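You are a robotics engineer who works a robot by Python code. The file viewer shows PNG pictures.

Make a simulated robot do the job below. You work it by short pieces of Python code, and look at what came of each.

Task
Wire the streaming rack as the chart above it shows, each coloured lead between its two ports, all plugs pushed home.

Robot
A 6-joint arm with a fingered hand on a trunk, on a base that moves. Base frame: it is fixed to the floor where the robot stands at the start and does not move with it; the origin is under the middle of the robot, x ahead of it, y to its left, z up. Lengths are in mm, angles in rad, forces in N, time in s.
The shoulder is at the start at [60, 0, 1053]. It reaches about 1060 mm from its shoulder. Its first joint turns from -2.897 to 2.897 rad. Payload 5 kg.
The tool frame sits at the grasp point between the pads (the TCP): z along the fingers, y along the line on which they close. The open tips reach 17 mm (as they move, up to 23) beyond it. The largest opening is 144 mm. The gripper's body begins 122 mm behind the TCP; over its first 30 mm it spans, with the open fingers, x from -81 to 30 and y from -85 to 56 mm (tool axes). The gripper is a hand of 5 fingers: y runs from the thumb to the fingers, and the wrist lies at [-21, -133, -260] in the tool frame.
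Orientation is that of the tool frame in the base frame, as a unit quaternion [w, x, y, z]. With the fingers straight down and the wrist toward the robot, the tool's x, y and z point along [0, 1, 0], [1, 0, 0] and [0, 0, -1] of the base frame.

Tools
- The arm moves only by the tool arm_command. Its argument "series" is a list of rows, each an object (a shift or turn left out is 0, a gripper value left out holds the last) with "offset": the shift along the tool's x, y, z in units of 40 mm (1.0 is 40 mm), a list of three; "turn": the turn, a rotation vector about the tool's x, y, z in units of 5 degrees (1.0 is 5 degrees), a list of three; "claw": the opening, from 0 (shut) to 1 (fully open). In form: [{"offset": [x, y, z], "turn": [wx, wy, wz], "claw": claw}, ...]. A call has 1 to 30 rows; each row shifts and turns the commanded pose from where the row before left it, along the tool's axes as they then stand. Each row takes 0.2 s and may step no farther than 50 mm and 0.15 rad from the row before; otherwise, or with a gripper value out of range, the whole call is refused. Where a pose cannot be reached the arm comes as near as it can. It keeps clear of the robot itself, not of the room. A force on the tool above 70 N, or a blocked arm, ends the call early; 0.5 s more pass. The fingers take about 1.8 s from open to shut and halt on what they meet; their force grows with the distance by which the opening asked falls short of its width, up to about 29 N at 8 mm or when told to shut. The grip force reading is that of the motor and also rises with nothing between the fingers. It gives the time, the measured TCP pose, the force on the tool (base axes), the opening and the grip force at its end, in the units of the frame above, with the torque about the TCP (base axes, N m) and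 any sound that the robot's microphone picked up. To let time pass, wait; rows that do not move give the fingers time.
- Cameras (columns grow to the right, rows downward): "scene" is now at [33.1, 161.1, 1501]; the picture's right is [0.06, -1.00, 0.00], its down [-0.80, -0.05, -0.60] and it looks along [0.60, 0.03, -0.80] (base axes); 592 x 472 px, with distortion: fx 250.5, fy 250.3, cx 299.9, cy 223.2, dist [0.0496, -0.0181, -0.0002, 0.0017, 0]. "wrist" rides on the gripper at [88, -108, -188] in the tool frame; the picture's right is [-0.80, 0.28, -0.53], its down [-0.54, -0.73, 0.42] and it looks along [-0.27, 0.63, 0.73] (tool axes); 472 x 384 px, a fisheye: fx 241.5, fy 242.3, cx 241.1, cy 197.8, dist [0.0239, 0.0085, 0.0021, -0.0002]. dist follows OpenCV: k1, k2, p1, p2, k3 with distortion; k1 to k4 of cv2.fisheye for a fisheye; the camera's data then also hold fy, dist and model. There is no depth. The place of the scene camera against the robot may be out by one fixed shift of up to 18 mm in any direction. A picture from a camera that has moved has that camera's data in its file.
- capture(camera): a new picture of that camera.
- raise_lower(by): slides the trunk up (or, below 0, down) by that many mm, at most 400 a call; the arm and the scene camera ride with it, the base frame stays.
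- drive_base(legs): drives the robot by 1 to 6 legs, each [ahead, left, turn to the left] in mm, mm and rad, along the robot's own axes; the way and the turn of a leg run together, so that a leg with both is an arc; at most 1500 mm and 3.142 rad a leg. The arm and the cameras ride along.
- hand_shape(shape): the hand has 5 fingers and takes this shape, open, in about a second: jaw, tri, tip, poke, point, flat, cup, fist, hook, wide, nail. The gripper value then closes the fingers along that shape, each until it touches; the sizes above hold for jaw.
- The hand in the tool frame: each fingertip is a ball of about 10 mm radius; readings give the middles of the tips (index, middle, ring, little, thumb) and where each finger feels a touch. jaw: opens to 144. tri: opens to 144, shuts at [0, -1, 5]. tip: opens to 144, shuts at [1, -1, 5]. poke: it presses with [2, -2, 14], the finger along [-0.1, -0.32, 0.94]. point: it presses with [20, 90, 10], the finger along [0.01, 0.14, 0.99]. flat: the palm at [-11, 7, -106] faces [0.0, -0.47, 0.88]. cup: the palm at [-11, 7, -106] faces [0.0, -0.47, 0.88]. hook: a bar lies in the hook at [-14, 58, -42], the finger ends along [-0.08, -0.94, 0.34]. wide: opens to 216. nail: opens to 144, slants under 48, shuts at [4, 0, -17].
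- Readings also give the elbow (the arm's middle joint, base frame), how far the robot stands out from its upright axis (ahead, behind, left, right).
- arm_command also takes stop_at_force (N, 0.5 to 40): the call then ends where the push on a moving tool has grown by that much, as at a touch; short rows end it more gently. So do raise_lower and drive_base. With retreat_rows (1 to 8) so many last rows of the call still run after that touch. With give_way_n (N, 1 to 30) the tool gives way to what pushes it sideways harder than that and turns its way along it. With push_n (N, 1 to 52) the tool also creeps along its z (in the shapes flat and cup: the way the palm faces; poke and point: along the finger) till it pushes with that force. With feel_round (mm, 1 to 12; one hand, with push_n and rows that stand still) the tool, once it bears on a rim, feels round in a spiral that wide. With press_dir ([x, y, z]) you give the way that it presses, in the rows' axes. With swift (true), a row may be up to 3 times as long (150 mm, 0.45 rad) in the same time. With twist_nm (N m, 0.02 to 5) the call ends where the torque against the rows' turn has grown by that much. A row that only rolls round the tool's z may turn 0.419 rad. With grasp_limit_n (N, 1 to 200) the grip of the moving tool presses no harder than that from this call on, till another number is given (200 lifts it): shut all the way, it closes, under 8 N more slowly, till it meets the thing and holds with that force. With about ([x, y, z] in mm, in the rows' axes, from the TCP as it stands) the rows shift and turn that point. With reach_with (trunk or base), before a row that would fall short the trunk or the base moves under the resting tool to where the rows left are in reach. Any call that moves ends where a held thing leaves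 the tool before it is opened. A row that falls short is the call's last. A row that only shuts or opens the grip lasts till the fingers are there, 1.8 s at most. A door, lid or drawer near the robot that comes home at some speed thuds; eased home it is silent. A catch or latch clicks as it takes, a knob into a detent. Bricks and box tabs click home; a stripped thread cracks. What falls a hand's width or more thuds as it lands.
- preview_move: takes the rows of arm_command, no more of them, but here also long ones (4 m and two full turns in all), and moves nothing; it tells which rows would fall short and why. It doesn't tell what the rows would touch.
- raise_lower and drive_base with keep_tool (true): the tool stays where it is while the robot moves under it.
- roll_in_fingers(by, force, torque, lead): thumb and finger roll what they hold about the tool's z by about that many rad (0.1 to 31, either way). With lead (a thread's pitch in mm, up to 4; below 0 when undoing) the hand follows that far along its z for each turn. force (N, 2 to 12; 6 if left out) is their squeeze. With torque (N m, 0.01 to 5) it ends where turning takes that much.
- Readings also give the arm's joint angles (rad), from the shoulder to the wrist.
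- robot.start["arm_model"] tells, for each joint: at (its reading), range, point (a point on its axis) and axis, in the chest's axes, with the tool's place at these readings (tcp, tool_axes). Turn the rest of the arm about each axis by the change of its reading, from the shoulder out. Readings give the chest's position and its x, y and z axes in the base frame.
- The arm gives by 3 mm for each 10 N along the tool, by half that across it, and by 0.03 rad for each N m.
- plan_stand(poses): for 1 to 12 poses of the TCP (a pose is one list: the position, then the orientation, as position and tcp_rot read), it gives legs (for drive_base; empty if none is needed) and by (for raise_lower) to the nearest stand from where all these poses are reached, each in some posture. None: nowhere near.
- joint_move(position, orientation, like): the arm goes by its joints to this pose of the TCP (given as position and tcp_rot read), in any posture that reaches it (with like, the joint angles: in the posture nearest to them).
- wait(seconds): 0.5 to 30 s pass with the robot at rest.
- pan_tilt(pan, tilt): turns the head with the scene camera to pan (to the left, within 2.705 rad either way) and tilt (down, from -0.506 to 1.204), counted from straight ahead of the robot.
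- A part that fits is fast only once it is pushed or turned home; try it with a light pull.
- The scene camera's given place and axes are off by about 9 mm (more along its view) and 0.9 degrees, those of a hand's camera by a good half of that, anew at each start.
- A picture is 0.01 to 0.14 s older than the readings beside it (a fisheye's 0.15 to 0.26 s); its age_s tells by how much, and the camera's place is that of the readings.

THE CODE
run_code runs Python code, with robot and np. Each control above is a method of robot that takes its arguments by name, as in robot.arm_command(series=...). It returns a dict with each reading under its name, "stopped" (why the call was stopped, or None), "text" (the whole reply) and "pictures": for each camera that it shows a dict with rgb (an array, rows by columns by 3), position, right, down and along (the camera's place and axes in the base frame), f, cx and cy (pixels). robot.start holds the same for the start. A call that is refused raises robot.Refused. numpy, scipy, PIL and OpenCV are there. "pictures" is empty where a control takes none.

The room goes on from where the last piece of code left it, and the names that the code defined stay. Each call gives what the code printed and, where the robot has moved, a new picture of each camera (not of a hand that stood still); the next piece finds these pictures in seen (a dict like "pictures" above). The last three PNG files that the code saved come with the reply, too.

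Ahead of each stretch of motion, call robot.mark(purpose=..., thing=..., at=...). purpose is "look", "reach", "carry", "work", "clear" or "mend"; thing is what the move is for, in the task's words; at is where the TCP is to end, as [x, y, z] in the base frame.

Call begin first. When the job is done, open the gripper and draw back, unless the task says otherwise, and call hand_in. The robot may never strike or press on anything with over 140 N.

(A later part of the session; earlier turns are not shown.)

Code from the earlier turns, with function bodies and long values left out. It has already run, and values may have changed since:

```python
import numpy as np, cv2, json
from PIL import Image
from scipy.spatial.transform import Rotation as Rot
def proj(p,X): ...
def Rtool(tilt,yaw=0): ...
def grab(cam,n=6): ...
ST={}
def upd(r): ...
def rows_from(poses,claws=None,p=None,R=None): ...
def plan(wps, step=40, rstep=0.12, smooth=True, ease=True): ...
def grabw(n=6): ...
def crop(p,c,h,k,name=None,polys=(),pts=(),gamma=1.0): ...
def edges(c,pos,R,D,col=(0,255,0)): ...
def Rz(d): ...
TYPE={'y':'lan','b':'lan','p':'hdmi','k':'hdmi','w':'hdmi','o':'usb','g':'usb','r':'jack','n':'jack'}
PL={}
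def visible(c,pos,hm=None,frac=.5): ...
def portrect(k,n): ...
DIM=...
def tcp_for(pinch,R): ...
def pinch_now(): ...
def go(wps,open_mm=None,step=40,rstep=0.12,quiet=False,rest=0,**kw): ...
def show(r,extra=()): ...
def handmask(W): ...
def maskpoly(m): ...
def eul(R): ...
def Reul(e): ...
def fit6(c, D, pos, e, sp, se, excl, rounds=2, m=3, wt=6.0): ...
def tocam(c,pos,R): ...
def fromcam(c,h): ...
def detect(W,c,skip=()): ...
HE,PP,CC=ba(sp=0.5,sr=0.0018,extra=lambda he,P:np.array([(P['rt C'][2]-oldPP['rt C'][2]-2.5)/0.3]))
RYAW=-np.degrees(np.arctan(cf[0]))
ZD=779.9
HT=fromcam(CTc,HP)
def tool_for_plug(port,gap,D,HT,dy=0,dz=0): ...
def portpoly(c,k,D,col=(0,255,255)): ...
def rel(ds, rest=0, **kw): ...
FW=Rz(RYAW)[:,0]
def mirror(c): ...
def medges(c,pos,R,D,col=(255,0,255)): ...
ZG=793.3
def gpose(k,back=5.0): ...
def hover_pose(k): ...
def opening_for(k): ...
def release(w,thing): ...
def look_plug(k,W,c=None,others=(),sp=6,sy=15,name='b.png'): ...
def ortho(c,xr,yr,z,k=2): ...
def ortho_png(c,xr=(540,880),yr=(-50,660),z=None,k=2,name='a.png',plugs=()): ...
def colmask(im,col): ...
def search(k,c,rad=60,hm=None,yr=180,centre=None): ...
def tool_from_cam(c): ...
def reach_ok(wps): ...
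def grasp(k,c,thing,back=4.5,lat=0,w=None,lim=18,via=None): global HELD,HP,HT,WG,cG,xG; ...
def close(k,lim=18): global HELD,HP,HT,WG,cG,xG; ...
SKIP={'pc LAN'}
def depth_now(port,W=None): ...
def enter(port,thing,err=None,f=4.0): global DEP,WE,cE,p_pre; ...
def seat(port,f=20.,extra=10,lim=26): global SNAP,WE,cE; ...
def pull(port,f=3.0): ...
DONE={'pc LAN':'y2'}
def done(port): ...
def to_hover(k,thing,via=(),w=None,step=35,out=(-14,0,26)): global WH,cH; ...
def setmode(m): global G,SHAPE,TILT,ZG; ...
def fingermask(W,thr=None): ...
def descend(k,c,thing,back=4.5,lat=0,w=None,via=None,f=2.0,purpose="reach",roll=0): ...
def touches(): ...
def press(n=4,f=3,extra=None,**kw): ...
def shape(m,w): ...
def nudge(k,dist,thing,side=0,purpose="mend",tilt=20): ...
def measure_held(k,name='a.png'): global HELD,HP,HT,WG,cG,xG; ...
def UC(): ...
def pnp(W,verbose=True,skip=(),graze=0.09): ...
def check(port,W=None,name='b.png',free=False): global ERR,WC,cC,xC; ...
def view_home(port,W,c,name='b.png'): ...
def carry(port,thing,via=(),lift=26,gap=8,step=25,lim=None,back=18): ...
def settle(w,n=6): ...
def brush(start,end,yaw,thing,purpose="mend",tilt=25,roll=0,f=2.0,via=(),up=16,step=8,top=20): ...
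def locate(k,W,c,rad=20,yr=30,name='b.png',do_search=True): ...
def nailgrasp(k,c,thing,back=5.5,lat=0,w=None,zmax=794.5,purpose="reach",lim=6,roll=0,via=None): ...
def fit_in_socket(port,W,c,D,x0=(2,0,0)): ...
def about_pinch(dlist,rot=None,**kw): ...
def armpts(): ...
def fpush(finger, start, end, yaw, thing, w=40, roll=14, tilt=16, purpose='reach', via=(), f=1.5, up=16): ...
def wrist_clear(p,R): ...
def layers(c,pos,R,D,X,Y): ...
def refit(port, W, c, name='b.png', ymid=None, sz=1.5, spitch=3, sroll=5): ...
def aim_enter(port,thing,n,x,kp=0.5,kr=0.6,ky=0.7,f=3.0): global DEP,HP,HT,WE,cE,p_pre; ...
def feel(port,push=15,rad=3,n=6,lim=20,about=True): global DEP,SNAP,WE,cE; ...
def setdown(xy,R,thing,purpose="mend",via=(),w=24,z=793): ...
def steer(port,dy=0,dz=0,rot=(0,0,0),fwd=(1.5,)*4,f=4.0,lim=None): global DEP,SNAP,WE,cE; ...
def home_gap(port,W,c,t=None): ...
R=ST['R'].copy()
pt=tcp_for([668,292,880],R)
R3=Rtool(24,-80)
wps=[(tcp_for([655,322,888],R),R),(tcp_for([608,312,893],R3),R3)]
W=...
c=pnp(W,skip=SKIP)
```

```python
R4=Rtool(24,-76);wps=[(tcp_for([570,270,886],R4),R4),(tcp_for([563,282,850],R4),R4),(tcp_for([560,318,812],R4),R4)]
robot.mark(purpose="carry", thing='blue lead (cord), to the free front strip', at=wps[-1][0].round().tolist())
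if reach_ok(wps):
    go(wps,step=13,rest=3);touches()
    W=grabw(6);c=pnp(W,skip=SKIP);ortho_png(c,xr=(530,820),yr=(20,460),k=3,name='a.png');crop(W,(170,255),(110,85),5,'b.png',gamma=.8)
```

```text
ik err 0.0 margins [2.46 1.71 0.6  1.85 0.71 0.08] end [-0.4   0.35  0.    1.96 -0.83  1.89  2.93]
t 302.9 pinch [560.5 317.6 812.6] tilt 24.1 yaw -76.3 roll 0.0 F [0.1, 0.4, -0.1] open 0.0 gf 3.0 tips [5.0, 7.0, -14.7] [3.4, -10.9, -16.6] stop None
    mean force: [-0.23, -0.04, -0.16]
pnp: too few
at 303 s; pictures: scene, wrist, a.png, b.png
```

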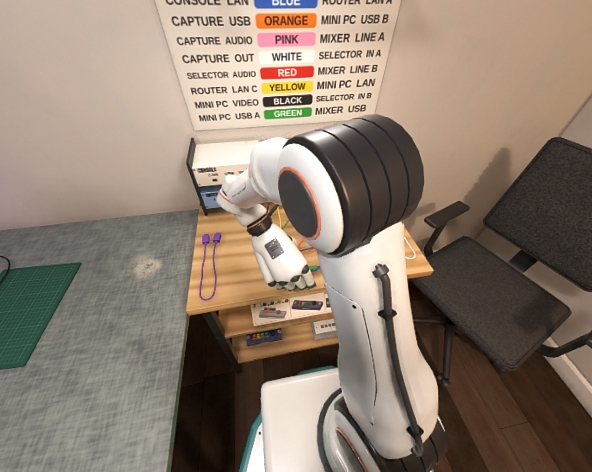

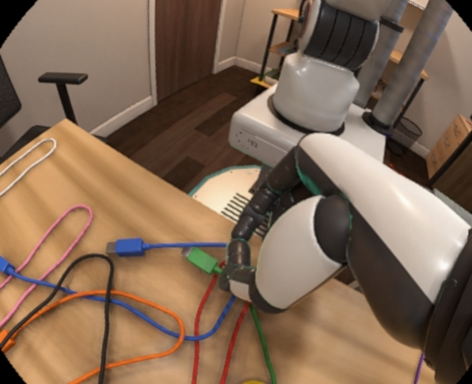

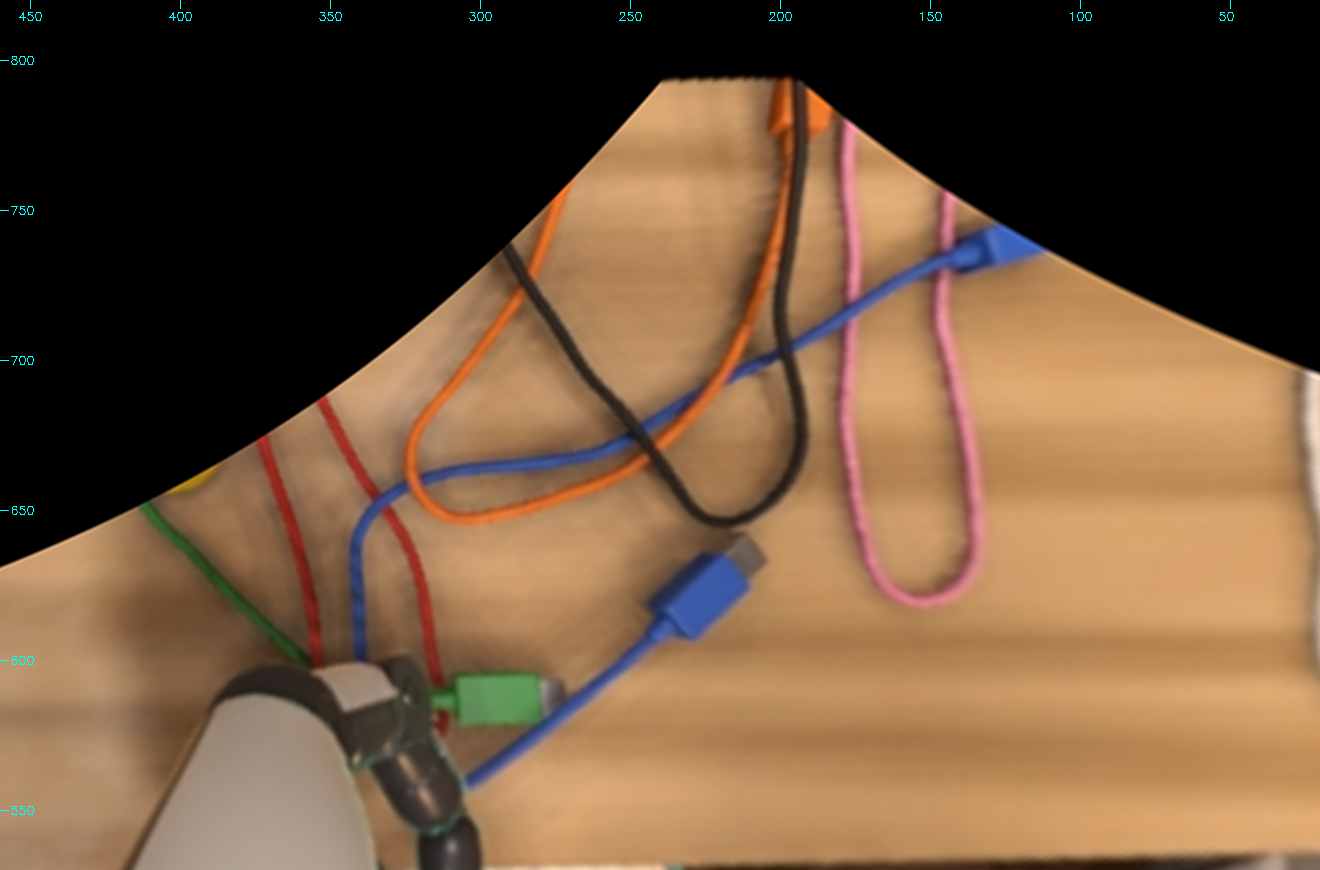

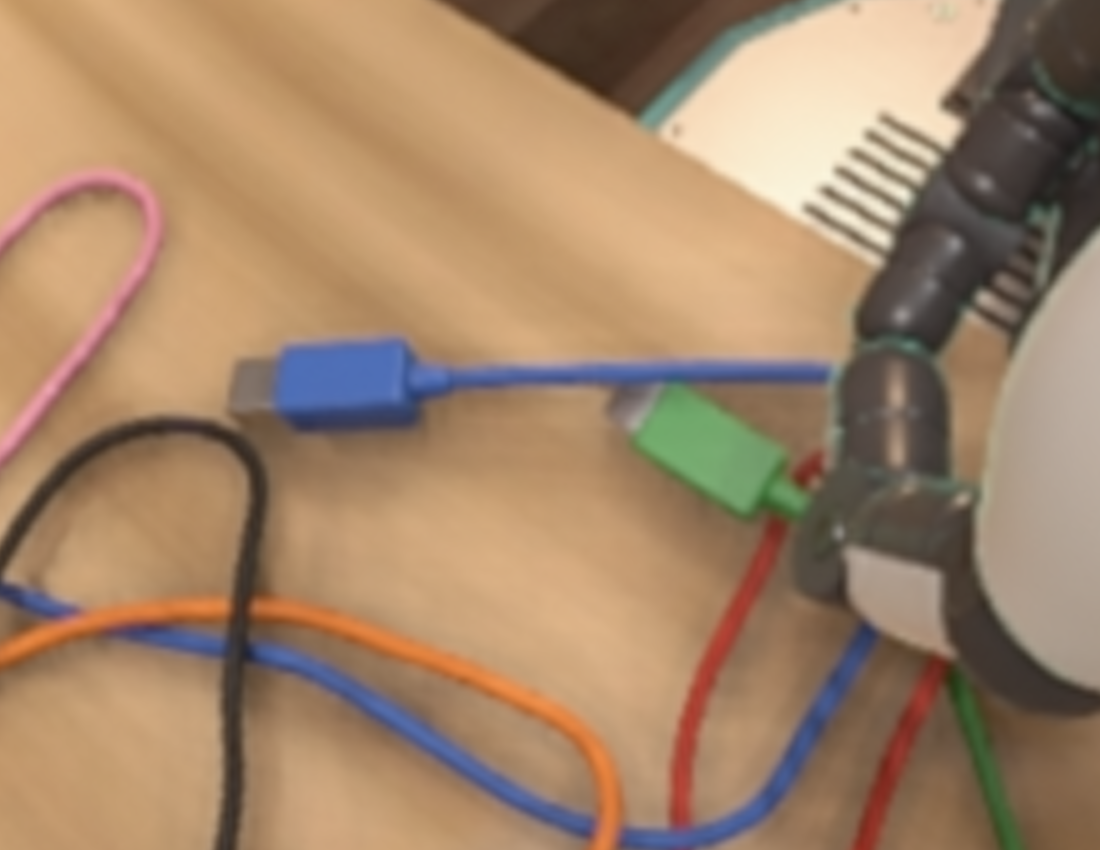

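```python
PL['b2']['pos']=np.array([622,227,ZD+5.75]);PL['b2']['yaw']=-50.;PL['b1']['pos']=np.array([740,118,ZD+7.3]);PL['b1']['yaw']=-80.
PL['g2']['pos']=np.array([587,294,ZD+4]);PL['g2']['yaw']=-90.
robot.mark(purpose="clear", thing='blue lead (cord)', at=(ST['p']+[0,10,25]).round().tolist())
r=upd(robot.arm_command(series=[{'claw':13/144},{}]))
R0=Rtool(26,1.5);pt=tcp_for([706,571,816],R0)
wps=[(ST['p']+[5,12,28],ST['R'].copy()),(tcp_for([640,480,848],Rtool(26,-30)),Rtool(26,-30)),(pt,R0)]
print([wrist_clear(*w) for w in wps])
robot.mark(purpose="reach", thing='purple lead plug', at=pt.round().tolist())
if reach_ok(wps):
    go(wps,step=38,rest=3,open_mm=12);WH=grabw(4);cH=pnp(WH,skip=SKIP)
    look_plug('p2',WH,cH,others=('p1',));ortho_png(cH,xr=(530,880),yr=(180,660),k=2.4,name='a.png')
```

```text
[216, 278, 292]
ik err 0.0 margins [2.18 1.37 0.22 1.76 1.48 1.2 ] end [-0.64  0.22  0.    2.04 -1.    0.57  1.18]
t 308.6 pinch [705.4 572.2 815.4] tilt 25.9 yaw 1.8 roll -0.1 F [-0.1, 0.9, 0.1] open 12.1 gf 0.0 tips [4.3, 17.0, -16.5] [3.1, -17.9, -18.1] stop None
    mean force: [0.23, 0.19, -0.1]
pnp n 9 shift px [0.39 0.27] d [-0.8 -0.9  1.2] [ 1.1 -0.8  0.5] rms 0.05
p2 [753.1 573.1 785.   -6.9] moved [ 0.3  2.2 -0.1 -8.4] rms 4.3
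p1 [752.5 608.  785.    2.4] moved [ 0.5  0.5 -0.1  1.2] rms 4.0
at 309 s; pictures: scene, wrist, b.png, a.png
```

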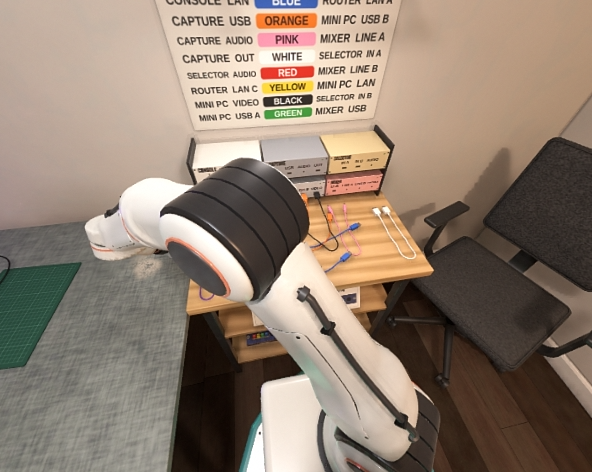

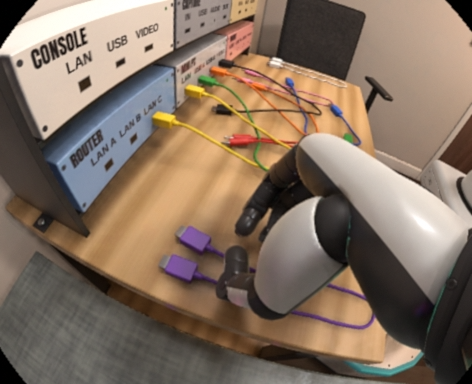

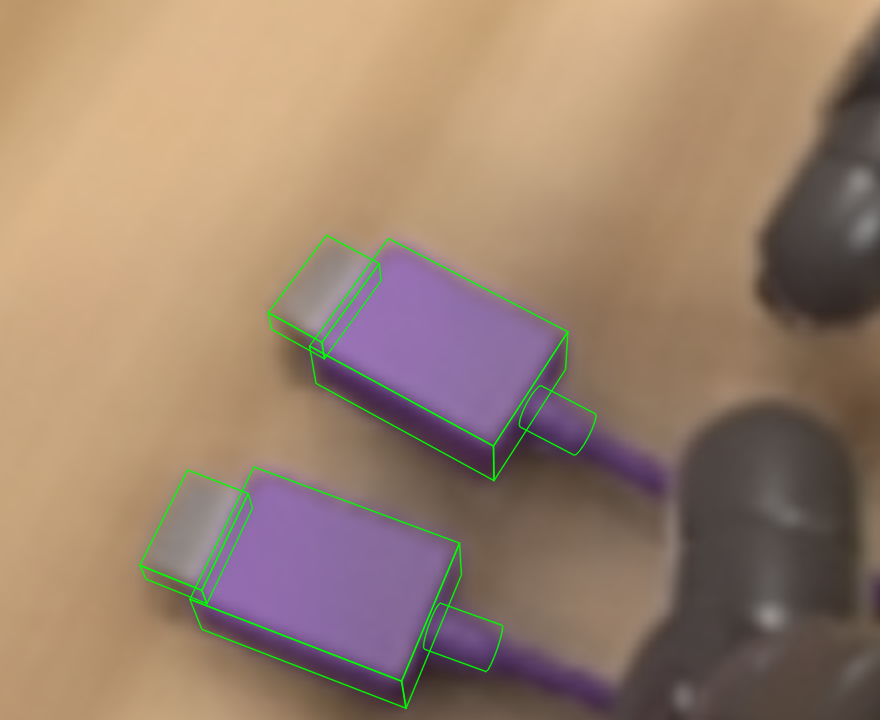

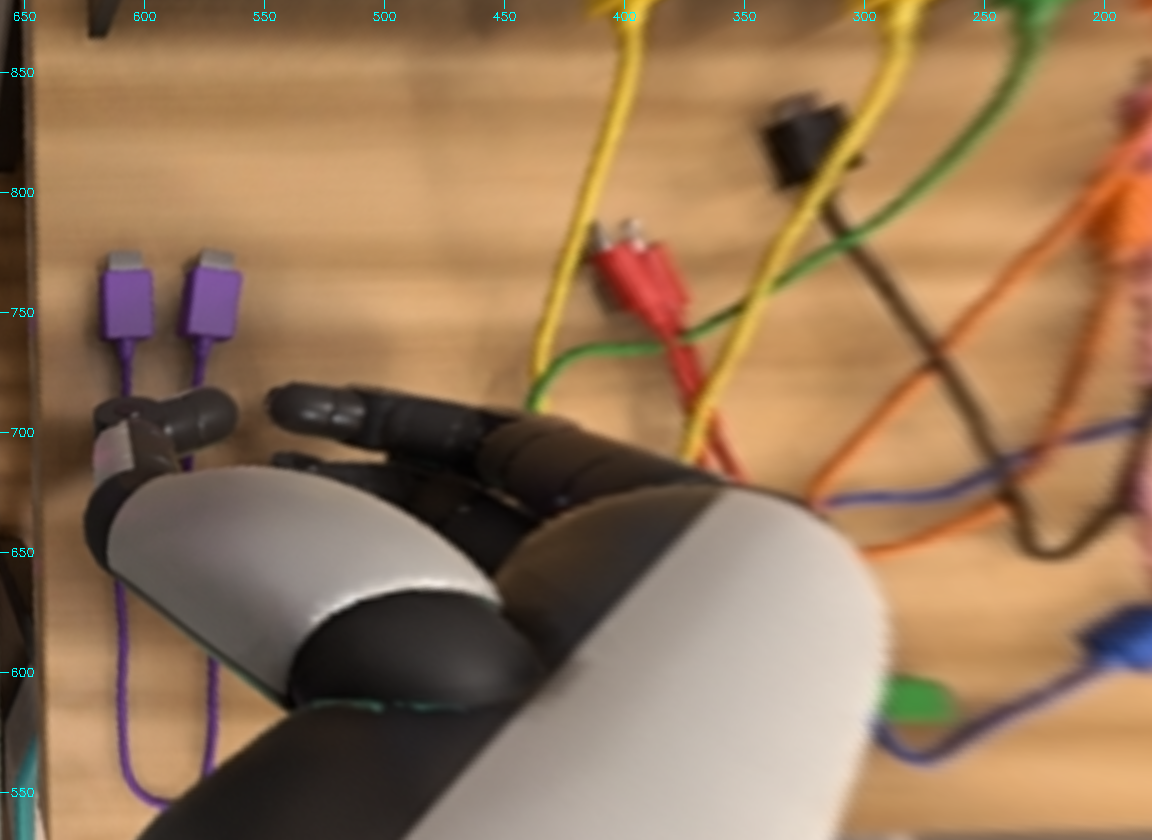

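```python
def rolled(R,yaw,roll): return Rot.from_rotvec(Rz(yaw)[:,0]*np.radians(roll)).as_matrix()@R
def straddle(xy,yaw,c,thing,w=10,roll=0,tilt=26,purpose="reach",via=(),f=2.0):
    R=rolled(Rtool(tilt,yaw),yaw,roll);g=np.r_[xy,ZG]
    if c is not None: ST['p'],ST['R']=tool_from_cam(c)
    wps=list(via)+[(tcp_for(g+[0,0,13],R),R)]
    if not reach_ok(wps+[(tcp_for(g,R),R)]): raise Exception('reach')
    robot.mark(purpose=purpose, thing=thing, at=tcp_for(g,R).round().tolist())
    poses=plan(wps,14,.1);p1=poses[-1][0];poses+=[(p1-[0,0,d],R) for d in (4,7.5,10,12,14,16,18,20)]
    r=upd(robot.arm_command(series=rows_from(poses,[w/144.]+[None]*(len(poses)-1)),stop_at_force=f));show(r);touches();return r
r=straddle([727,576.3],10,cH,'purple lead plug',w=12,roll=2)
p0=pinch_now();R1=Rtool(26,28);e=p0+[4,-33,0.6]
robot.mark(purpose="work", thing='purple lead plug (push it clear of its twin)', at=tcp_for(e,R1).round().tolist())
if p0[2]<794.5:
    r=go([(tcp_for(e,R1),R1)],step=7,rstep=.07,stop_at_force=5)
    R2=Rtool(26,34);go([(tcp_for(e+[0,2,10],R1),R1),(tcp_for(e+[-3,2,22],R2),R2)],step=14,rest=3,open_mm=27)
WH=grabw(4);cH=pnp(WH,skip=SKIP);PL['p2']['pos'][:2]=[750,558];PL['p2']['yaw']=30;locate('p2',WH,cH,rad=25,yr=44)
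```

```text
ik err 0.0 margins [2.25 1.7  0.53 1.91 2.36 1.88] end [-0.56  0.29  0.    2.02 -0.89  0.36  1.04]
t 310.6 pinch [727.6 577.5 801.3] tilt 26.2 yaw 9.9 roll -2.1 F [-0.6, -0.4, 0.2] open 12.1 gf 0.1 tips [4.3, 17.0, -16.5] [3.1, -17.9, -18.1] stop stopped in row 6: the force on the tool changed by as much as was asked; the commanded pose now lies on the row's line, as far along as the tool got
    stopped in row 6: the force on the tool changed by as much as was asked; the commanded pose now lies on the row's line, as far along as the tool got
pnp n 7 shift px [-0.34  0.26] d [-0.1 -0.8  0.7] [-0.2  0.4  0.8] rms 0.05
search p2 score 0.83 [754. 573.  -6.]
p2 [753.5 573.  785.   -5.3] moved [-0.5  0.  -0.   0.7] rms 4.3
at 311 s; pictures: scene, wrist, b.png
```

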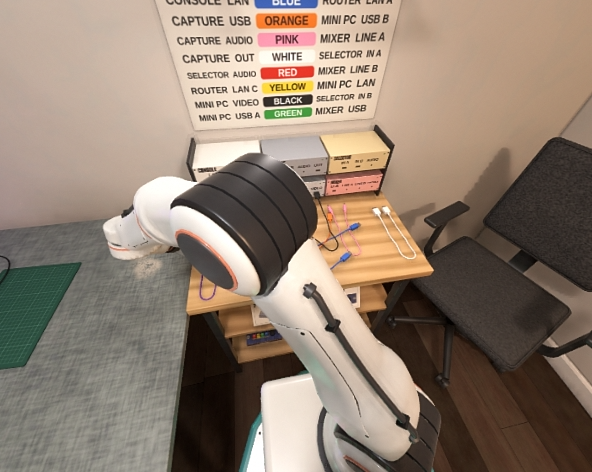

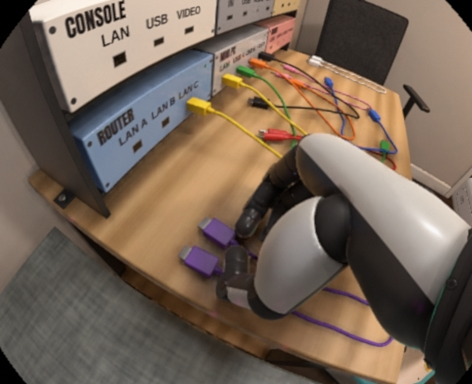

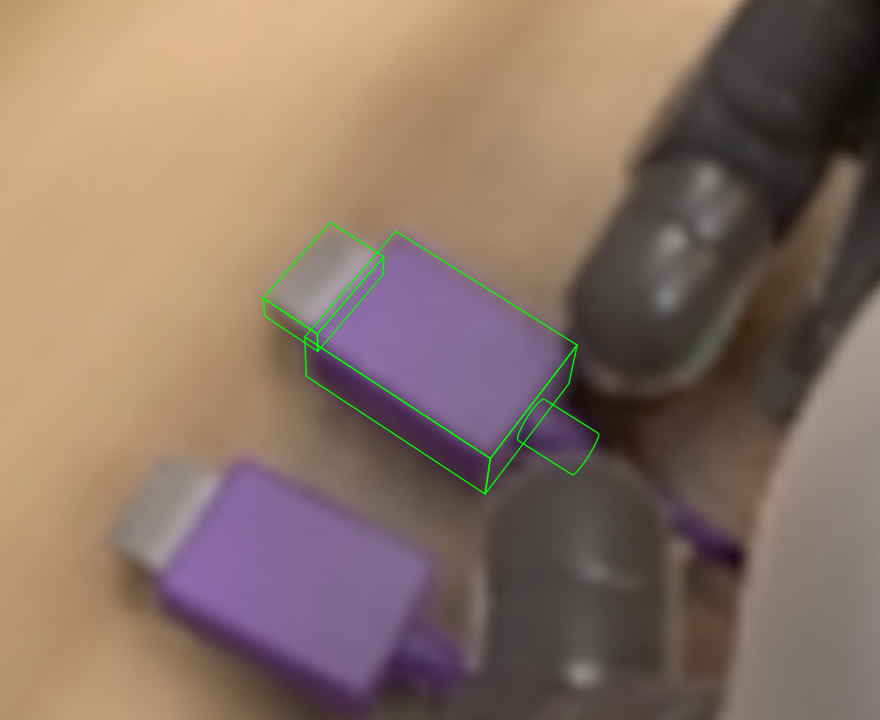

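```python
r=rel([[-1,-0.7,-3.5],[0,0,-2.5],[0,0,-2],[0,0,-2],[0,0,-2],[0,0,-2],[0,0,-1.5]],stop_at_force=2.8);touches()
p0=pinch_now();R1=Rtool(26,28);e=p0+[4,-33,0.6]
if p0[2]<795:
    r=go([(tcp_for(e,R1),R1)],step=7,rstep=.07,stop_at_force=5)
    R2=Rtool(26,34);go([(tcp_for(e+[0,2,10],R1),R1),(tcp_for(e+[-3,2,22],R2),R2)],step=14,rest=3,open_mm=27)
WH=grabw(4);cH=pnp(WH,skip=SKIP);PL['p2']['pos'][:2]=[750,558];PL['p2']['yaw']=30;locate('p2',WH,cH,rad=25,yr=44)
```

```text
t 311.6 pinch [725.5 576.  799.5] tilt 26.2 yaw 9.9 roll -2.1 F [-0.3, 0.1, 2.3] open 12.2 gf 0.0 tips [4.7, 15.9, -15.9] [3.1, -17.9, -18.1] stop stopped in row 3: the force on the tool changed by as much as was asked; the commanded pose now lies on the row's line, as far along as the tool got
    touch: [[8.0, 12.4, -6.1], -, -, -, -]
    stopped in row 3: the force on the tool changed by as much as was asked; the commanded pose now lies on the row's line, as far along as the tool got
   index [736.9 565.4 791.2]
pnp n 6 shift px [1.37 1.46] d [-1.4 -2.1  0.4] [ 0.6 -1.6 -1.2] rms 0.03
search p2 score 0.82 [755. 573.  -6.]
p2 [754.1 573.  785.   -4.4] moved [-0.9 -0.  -0.   1.6] rms 3.8
at 312 s; pictures: scene, wrist, b.png
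```

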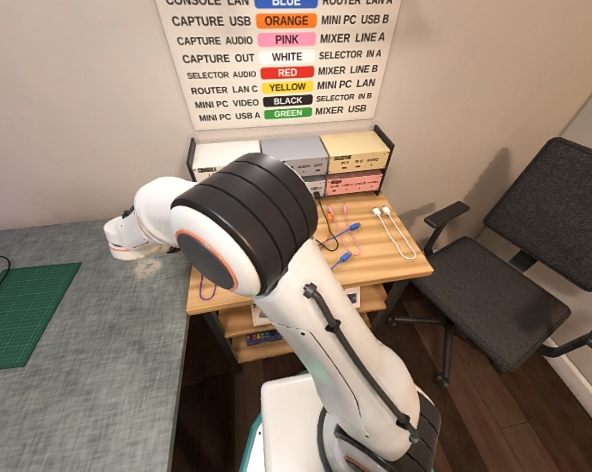

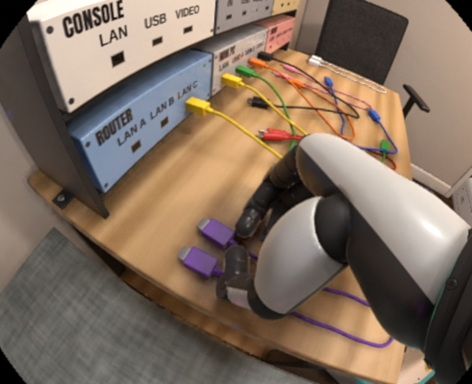

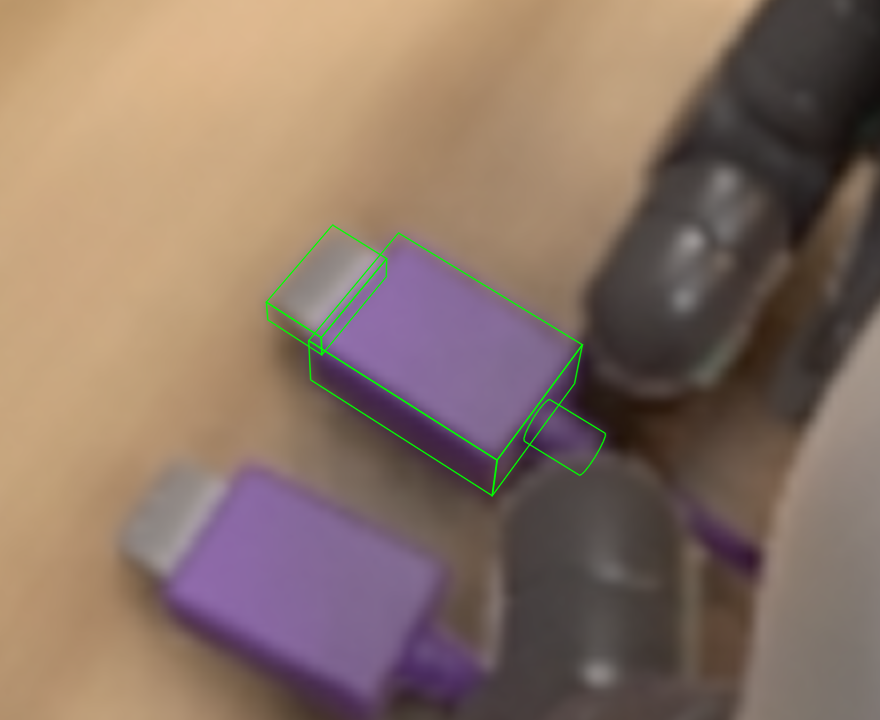

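```python
r=rel([[-3,-1,1],[-2.5,-1,-2],[0,0,-3],[0,0,-2.5],[0,0,-2],[0,0,-2],[0,0,-2]],stop_at_force=4.5);touches()
p0=pinch_now();R1=Rtool(26,26);e=p0+[7,-36,0.8]
if p0[2]<795:
    r=go([(tcp_for(e,R1),R1)],step=7,rstep=.07,stop_at_force=6)
    R2=Rtool(26,34);go([(tcp_for(e+[0,2,10],R1),R1),(tcp_for(e+[-1,4,22],R2),R2)],step=14,rest=3,open_mm=27)
WH=grabw(4);cH=pnp(WH,skip=SKIP);PL['p2']['pos'][:2]=[750,558];PL['p2']['yaw']=30;locate('p2',WH,cH,rad=25,yr=44)
```

```text
t 313.7 pinch [720.4 574.5 791.9] tilt 26.1 yaw 9.9 roll -2.1 F [-1.2, -0.1, 0.7] open 12.1 gf 0.0 tips [4.7, 15.9, -15.9] [2.8, -16.8, -17.6] stop stopped in row 7: the force on the tool changed by as much as was asked; the commanded pose now lies on the row's line, as far along as the tool got
    touch: [[-4.9, 21.5, -8.2], -, -, -, -]
    stopped in row 7: the force on the tool changed by as much as was asked; the commanded pose now lies on the row's line, as far along as the tool got
   index [721.  552.9 779.4]
t 315.7 pinch [728.6 538.4 791.9] tilt 25.9 yaw 26.1 roll -0.2 F [-0.8, -0.3, 0.2] open 12.1 gf 0.1 tips [4.6, 17.5, -16.0] [2.8, -16.8, -17.6] stop None
t 317.3 pinch [724.6 542.3 814.4] tilt 26.0 yaw 33.6 roll 0.2 F [0.0, 0.0, 0.7] open 24.9 gf 0.1 tips [4.0, 24.5, -16.3] [3.2, -24.0, -18.5] stop None
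    mean force: [0.16, -0.22, -0.18]
pnp n 12 shift px [0.1  0.06] d [ 0.  -0.9  0.3] [-1.2 -1.   0.8] rms 0.04
search p2 score 0.89 [760. 542.  -2.]
p2 [758.3 542.8 785.   -0.5] moved [-1.7  0.8 -0.   1.5] rms 3.8
at 317 s; pictures: scene, wrist, b.png
```

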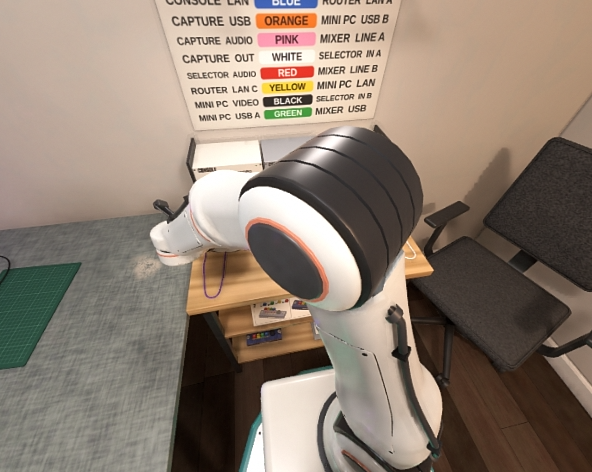

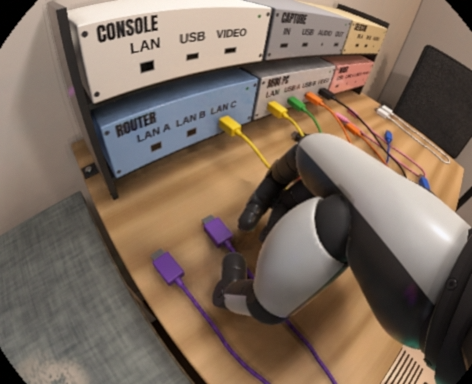

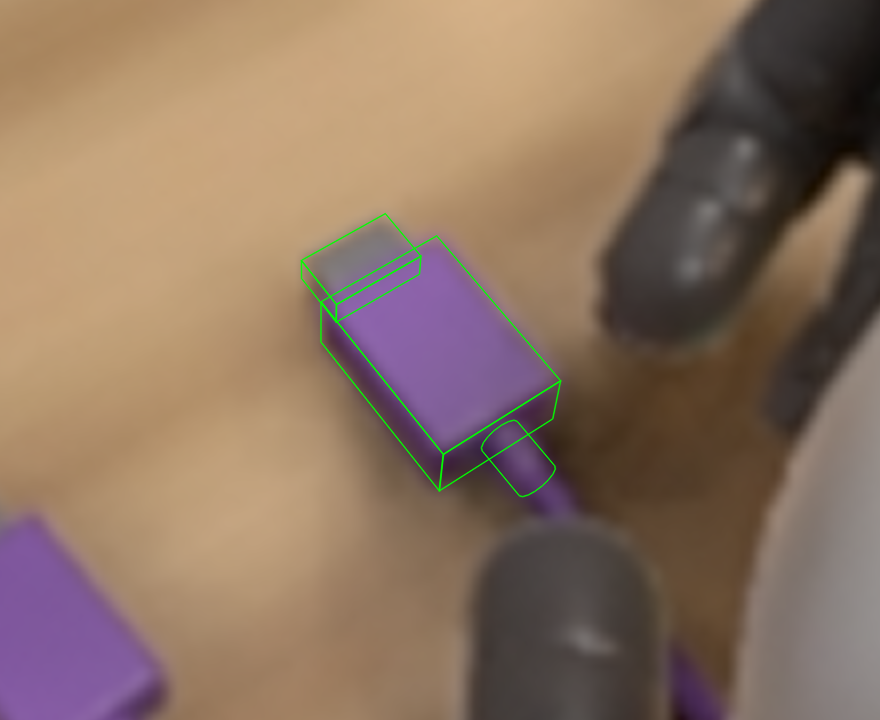

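```python
th='purple lead plug for CAPTURE IN'
def nailgrasp(k,c,thing,back=4.5,lat=0,w=None,zmax=794.8,purpose="reach",lim=6,roll=0,via=None):
    r=descend(k,c,thing,back=back,lat=lat,w=w,f=2.8,purpose=purpose,roll=roll,via=via);touches()
    if pinch_now()[2]>zmax:
        r=press(4,f=3.5);touches()
        if pinch_now()[2]>zmax:
            W=grabw(3);crop(W,UC(),(60,55),7,'a.png',gamma=.6);print('STOPPED HIGH');return False
    r=press(6,f=3.5,extra={'claw':0.0},grasp_limit_n=lim);touches()
    measure_held(k,name='c.png');return True
ok=nailgrasp('p2',cH,th,back=4.5,w=27)
if ok and 12<ST['r']['opening']<19 and abs(HT[0][1])<3:
    p,R=tool_for_plug('cap IN',15,DIM['hdmi'],HT);print(wrist_clear(p,R))
    carry('cap IN',th,via=[(p+[-60,60,-25],R)],lift=30,gap=15,lim=10,back=16,step=30)
    n,x=refit('cap IN',WC,cC,name='a.png');touches()
```

```text
ik err 0.0 margins [2.33 1.68 0.52 1.85 2.36 1.81] end [-0.54  0.32  0.    1.97 -1.02  0.51  1.19]
t 320.2 pinch [754.9 543.6 797.6] tilt 25.9 yaw -0.3 roll -0.2 F [-0.1, -0.5, -0.7] open 25.1 gf 0.0 tips [4.0, 24.5, -16.3] [3.2, -24.0, -18.5] stop stopped in row 12: the force on the tool changed by as much as was asked; the commanded pose now lies on the row's line, as far along as the tool got
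    touch: [-, -, -, -, [-6.4, -54.8, -16.0]]
    stopped in row 12: the force on the tool changed by as much as was asked; the commanded pose now lies on the row's line, as far along as the tool got
aim [753.8 542.9 791.5]
   thumb [747.3 598.1 792.5]
t 321.3 pinch [754.1 544.3 795.4] tilt 25.9 yaw -0.4 roll -0.3 F [-0.1, -0.5, 2.6] open 26.6 gf 0.1 tips [4.0, 24.5, -16.3] [2.9, -24.2, -17.3] stop None
    mean force: [0.7, 0.1, 2.32]
    torque: [0.17, 0.03, -0.07]
    touch: [-, -, -, -, [-6.9, -54.0, -16.3]]
   thumb [746.  598.1 790.5]
STOPPED HIGH
at 321 s; pictures: scene, wrist, a.png
```

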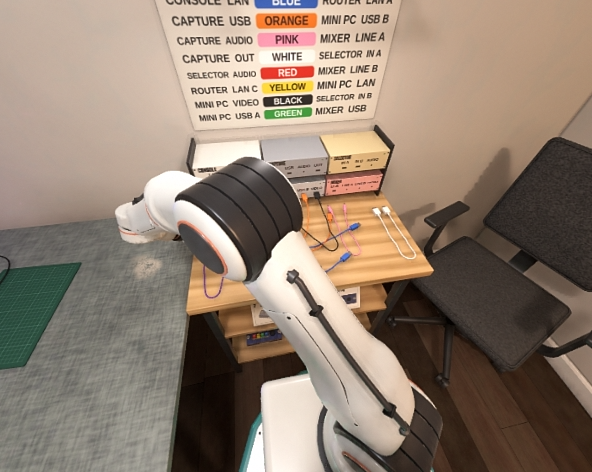

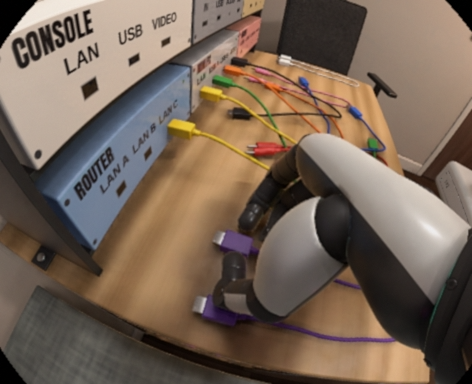

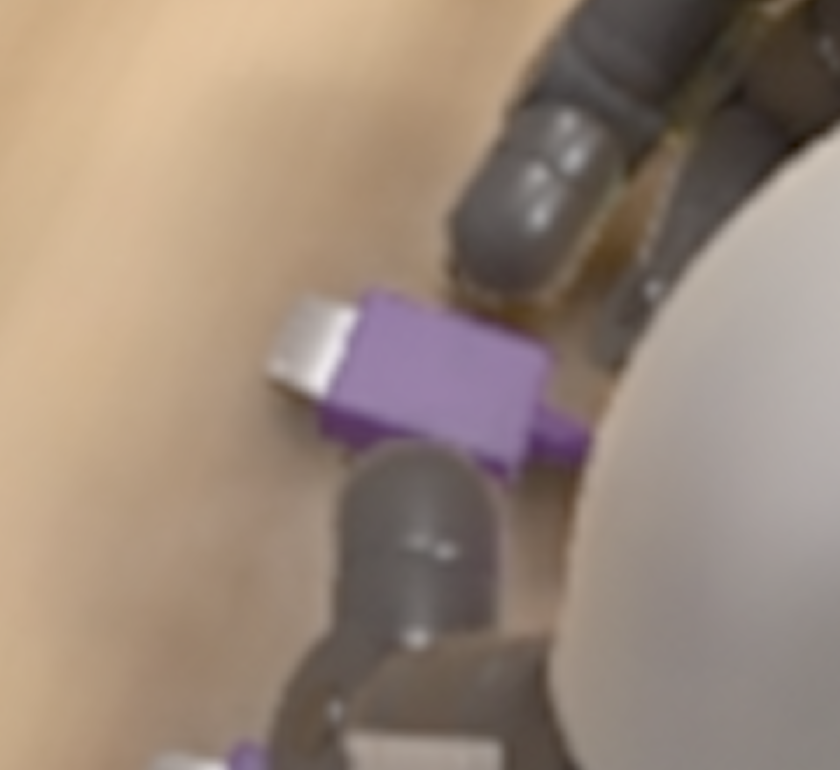

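```python
r=about_pinch([np.array([0,-1.5,0.]),np.array([0,-0.5,-1.5])],rot=[np.array([2.,0,0]),np.array([2.,0,0])])
r=press(3,f=3.5);touches()
r=press(6,f=3.5,extra={'claw':0.0},grasp_limit_n=6);touches();measure_held('p2',name='c.png')
```

```text
t 322.2 pinch [755.1 542.8 793.1] tilt 25.8 yaw -0.3 roll -4.3 F [0.0, -0.2, 1.2] open 26.6 gf 0.1 tips [3.0, 22.2, -16.3] [3.0, -25.2, -17.9] stop None
    touch: [-, -, -, -, [-6.9, -54.8, -16.5]]
t 323.3 pinch [754.7 542.8 792.7] tilt 26.0 yaw -0.3 roll -4.3 F [-0.1, 0.4, 4.8] open 27.2 gf 0.0 tips [3.0, 23.4, -15.6] [3.3, -25.1, -16.9] stop None
    mean force: [0.5, 0.02, 3.08]
    torque: [0.13, 0.01, 0.01]
    touch: [[-4.0, 27.9, -9.1], -, -, -, [-5.9, -55.1, -15.9]]
   index [751.9 515.4 780.2]
   thumb [747.6 597.8 791.7]
t 325.4 pinch [753.9 541.5 792.7] tilt 26.0 yaw -0.3 roll -4.2 F [-0.5, 0.3, 4.1] open 15.8 gf 5.9 tips [3.5, 17.1, -16.1] [3.8, -20.2, -17.9] stop None
    mean force: [0.13, -0.39, 2.98]
    torque: [0.09, 0.03, 0.02]
    touch: [[2.1, 10.7, -13.2], -, -, -, [1.6, -11.3, -15.5]]
   index [754.9 530.8 787.8]
   thumb [753.5 552.6 791.2]
pnp n 5 shift px [-0.    1.14] d [-0.6 -1.6  1.6] [ 0.4 -1.6  0. ] rms 0.05
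held [758.6 541.5 785.   -0.9   0.    0. ] rms 4.9 in tool [ 2.9 -0.5 -9.1] yaw vs hand -0.7
at 325 s; pictures: scene, wrist, c.png
```

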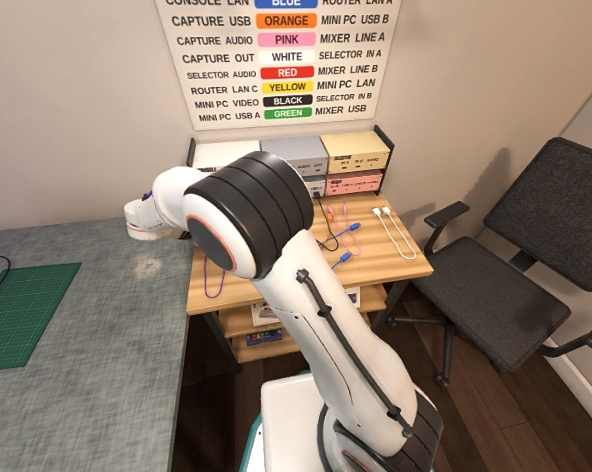

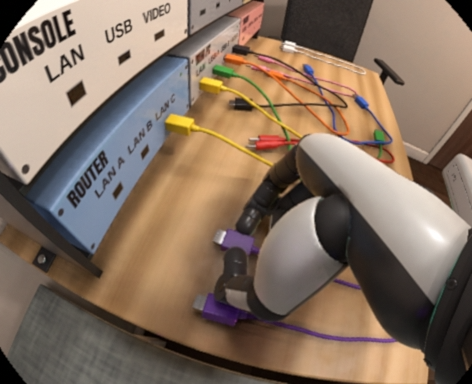

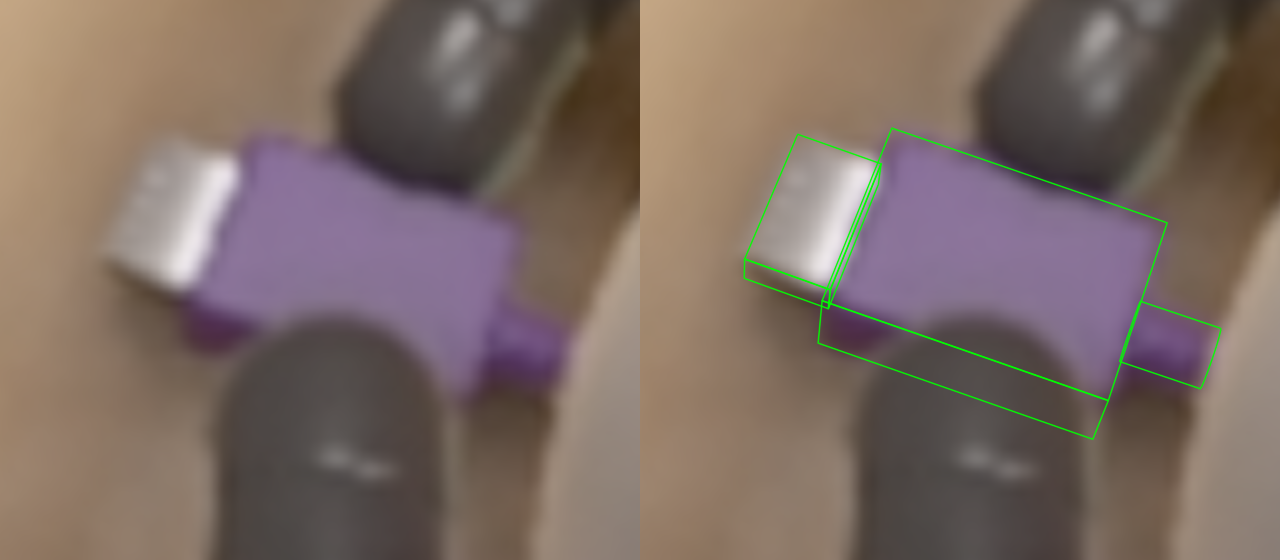

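```python
p,R=tool_for_plug('cap IN',15,DIM['hdmi'],HT);print(wrist_clear(p,R))
carry('cap IN',th,via=[(p+[-60,60,-30],R)],lift=30,gap=15,lim=10,back=16,step=30)
n,x=refit('cap IN',WC,cC,name='a.png');touches()
```

```text
245
ik err 0.0 margins [2.37 1.55 0.57 2.02 2.23 1.95] end [-0.1   0.17  0.    1.78 -0.15  0.63 -0.05]
t 328.9 pinch [829.5 368.1 931.8] tilt 25.7 yaw 1.9 roll -4.0 F [0.0, -0.7, -0.3] open 14.9 gf 4.7 tips [3.5, 17.1, -16.1] [3.8, -20.2, -17.9] stop None
    mean force: [0.17, -0.13, -0.01]
    touch: [[3.5, 9.2, -13.0], -, -, -, [1.9, -11.1, -14.8]]
pnp n 6 shift px [ 0.54 -0.04] d [-0.8  0.1 -0.1] [-0.6 -0.3  0.9] rms 0.35
nose rigid [-14.2   2.6  -2. ] [ 0.1 -0.  -0.2]  refit [-13.6   2.6  -1.9] [-0.5  0.9  0.4] rms 6.6
refit nose [-13.3   2.7  -1.1] ypr [0.2 6.1 1.5] centre shift [ 0.9  0.1 -1.4] rms 6.3 lat 0.5
   index [832.1 358.9 927.5]
   thumb [829.2 379.  929.8]
at 329 s; pictures: scene, wrist, b.png, a.png
```

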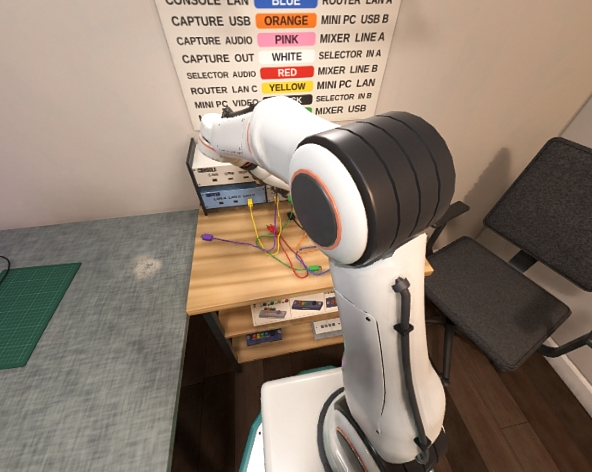

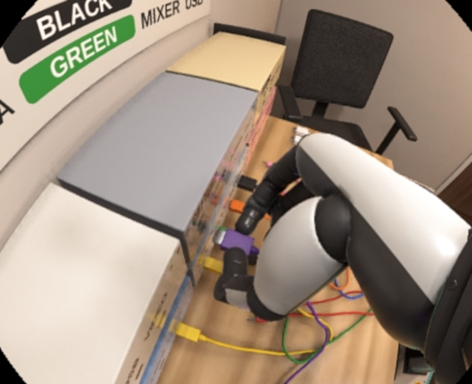

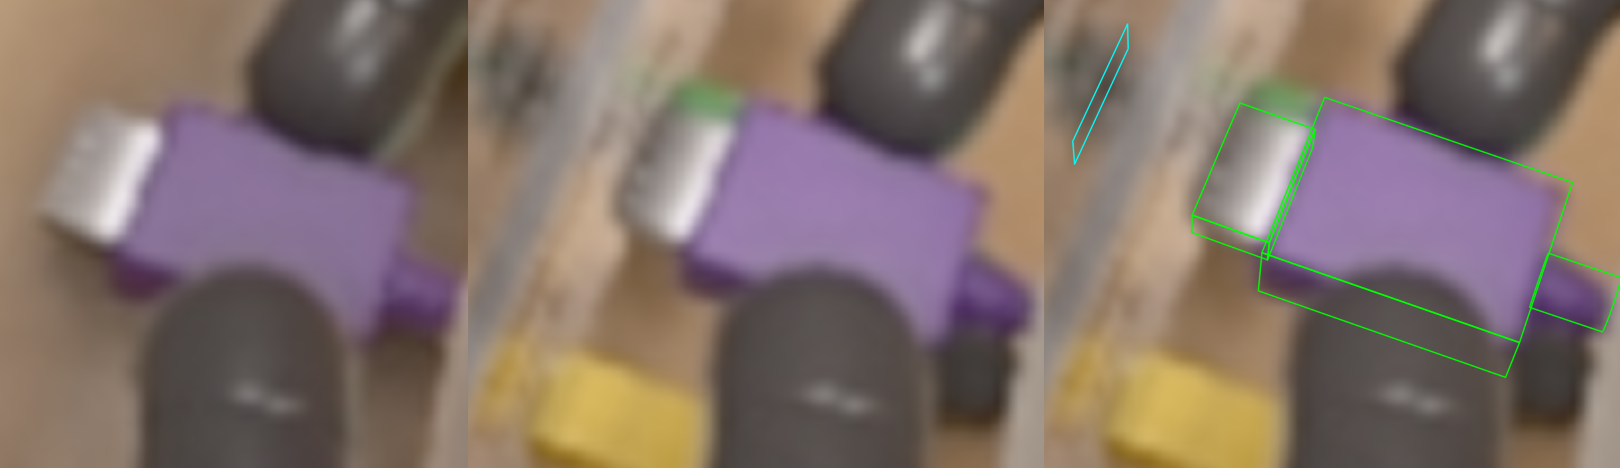

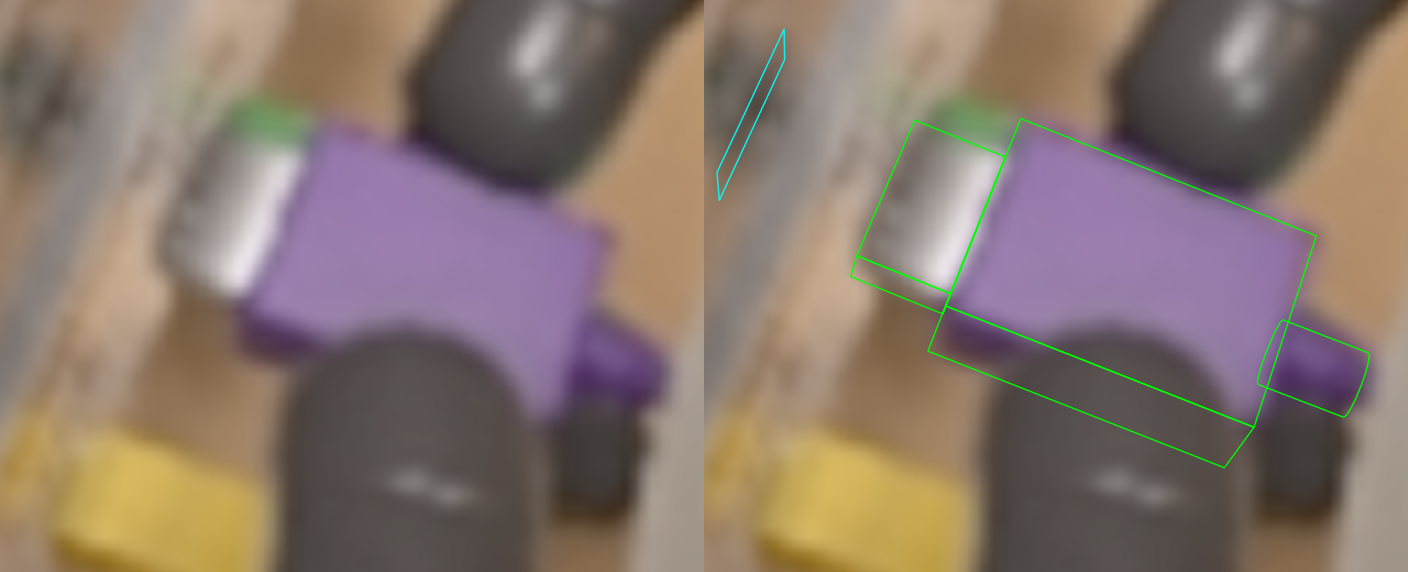

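```python
WC=grabw(10);cC=pnp(WC,skip=SKIP|{'cap IN'})
pl=[]
for port in DONE:
    D=DIM[TYPE[DONE[port][0]]];pl+=edges(cC,PP[port]-FW*D['L']/2,Rz(RYAW),{**D,'l':.01})
pts=[proj(cC,X) for k,X in PP.items()]
a=crop(WC,(205,255),(55,110),5,gamma=.9);b=crop(WC,(205,255),(55,110),5,polys=pl,pts=pts,gamma=.9)
Image.fromarray(np.hstack([a,b])).save('a.png');print(cC['position'])
S=grab('scene',8);crop(S,(255,180),(50,40),10,'b.png');
```

```text
pnp n 6 shift px [ 0.55 -0.07] d [-0.8  0.1 -0.2] [-0.6 -0.3  0.9] rms 0.35
[ 822.24050553  464.3505727  1134.45705613]
at 329 s; pictures: a.png, b.png
```

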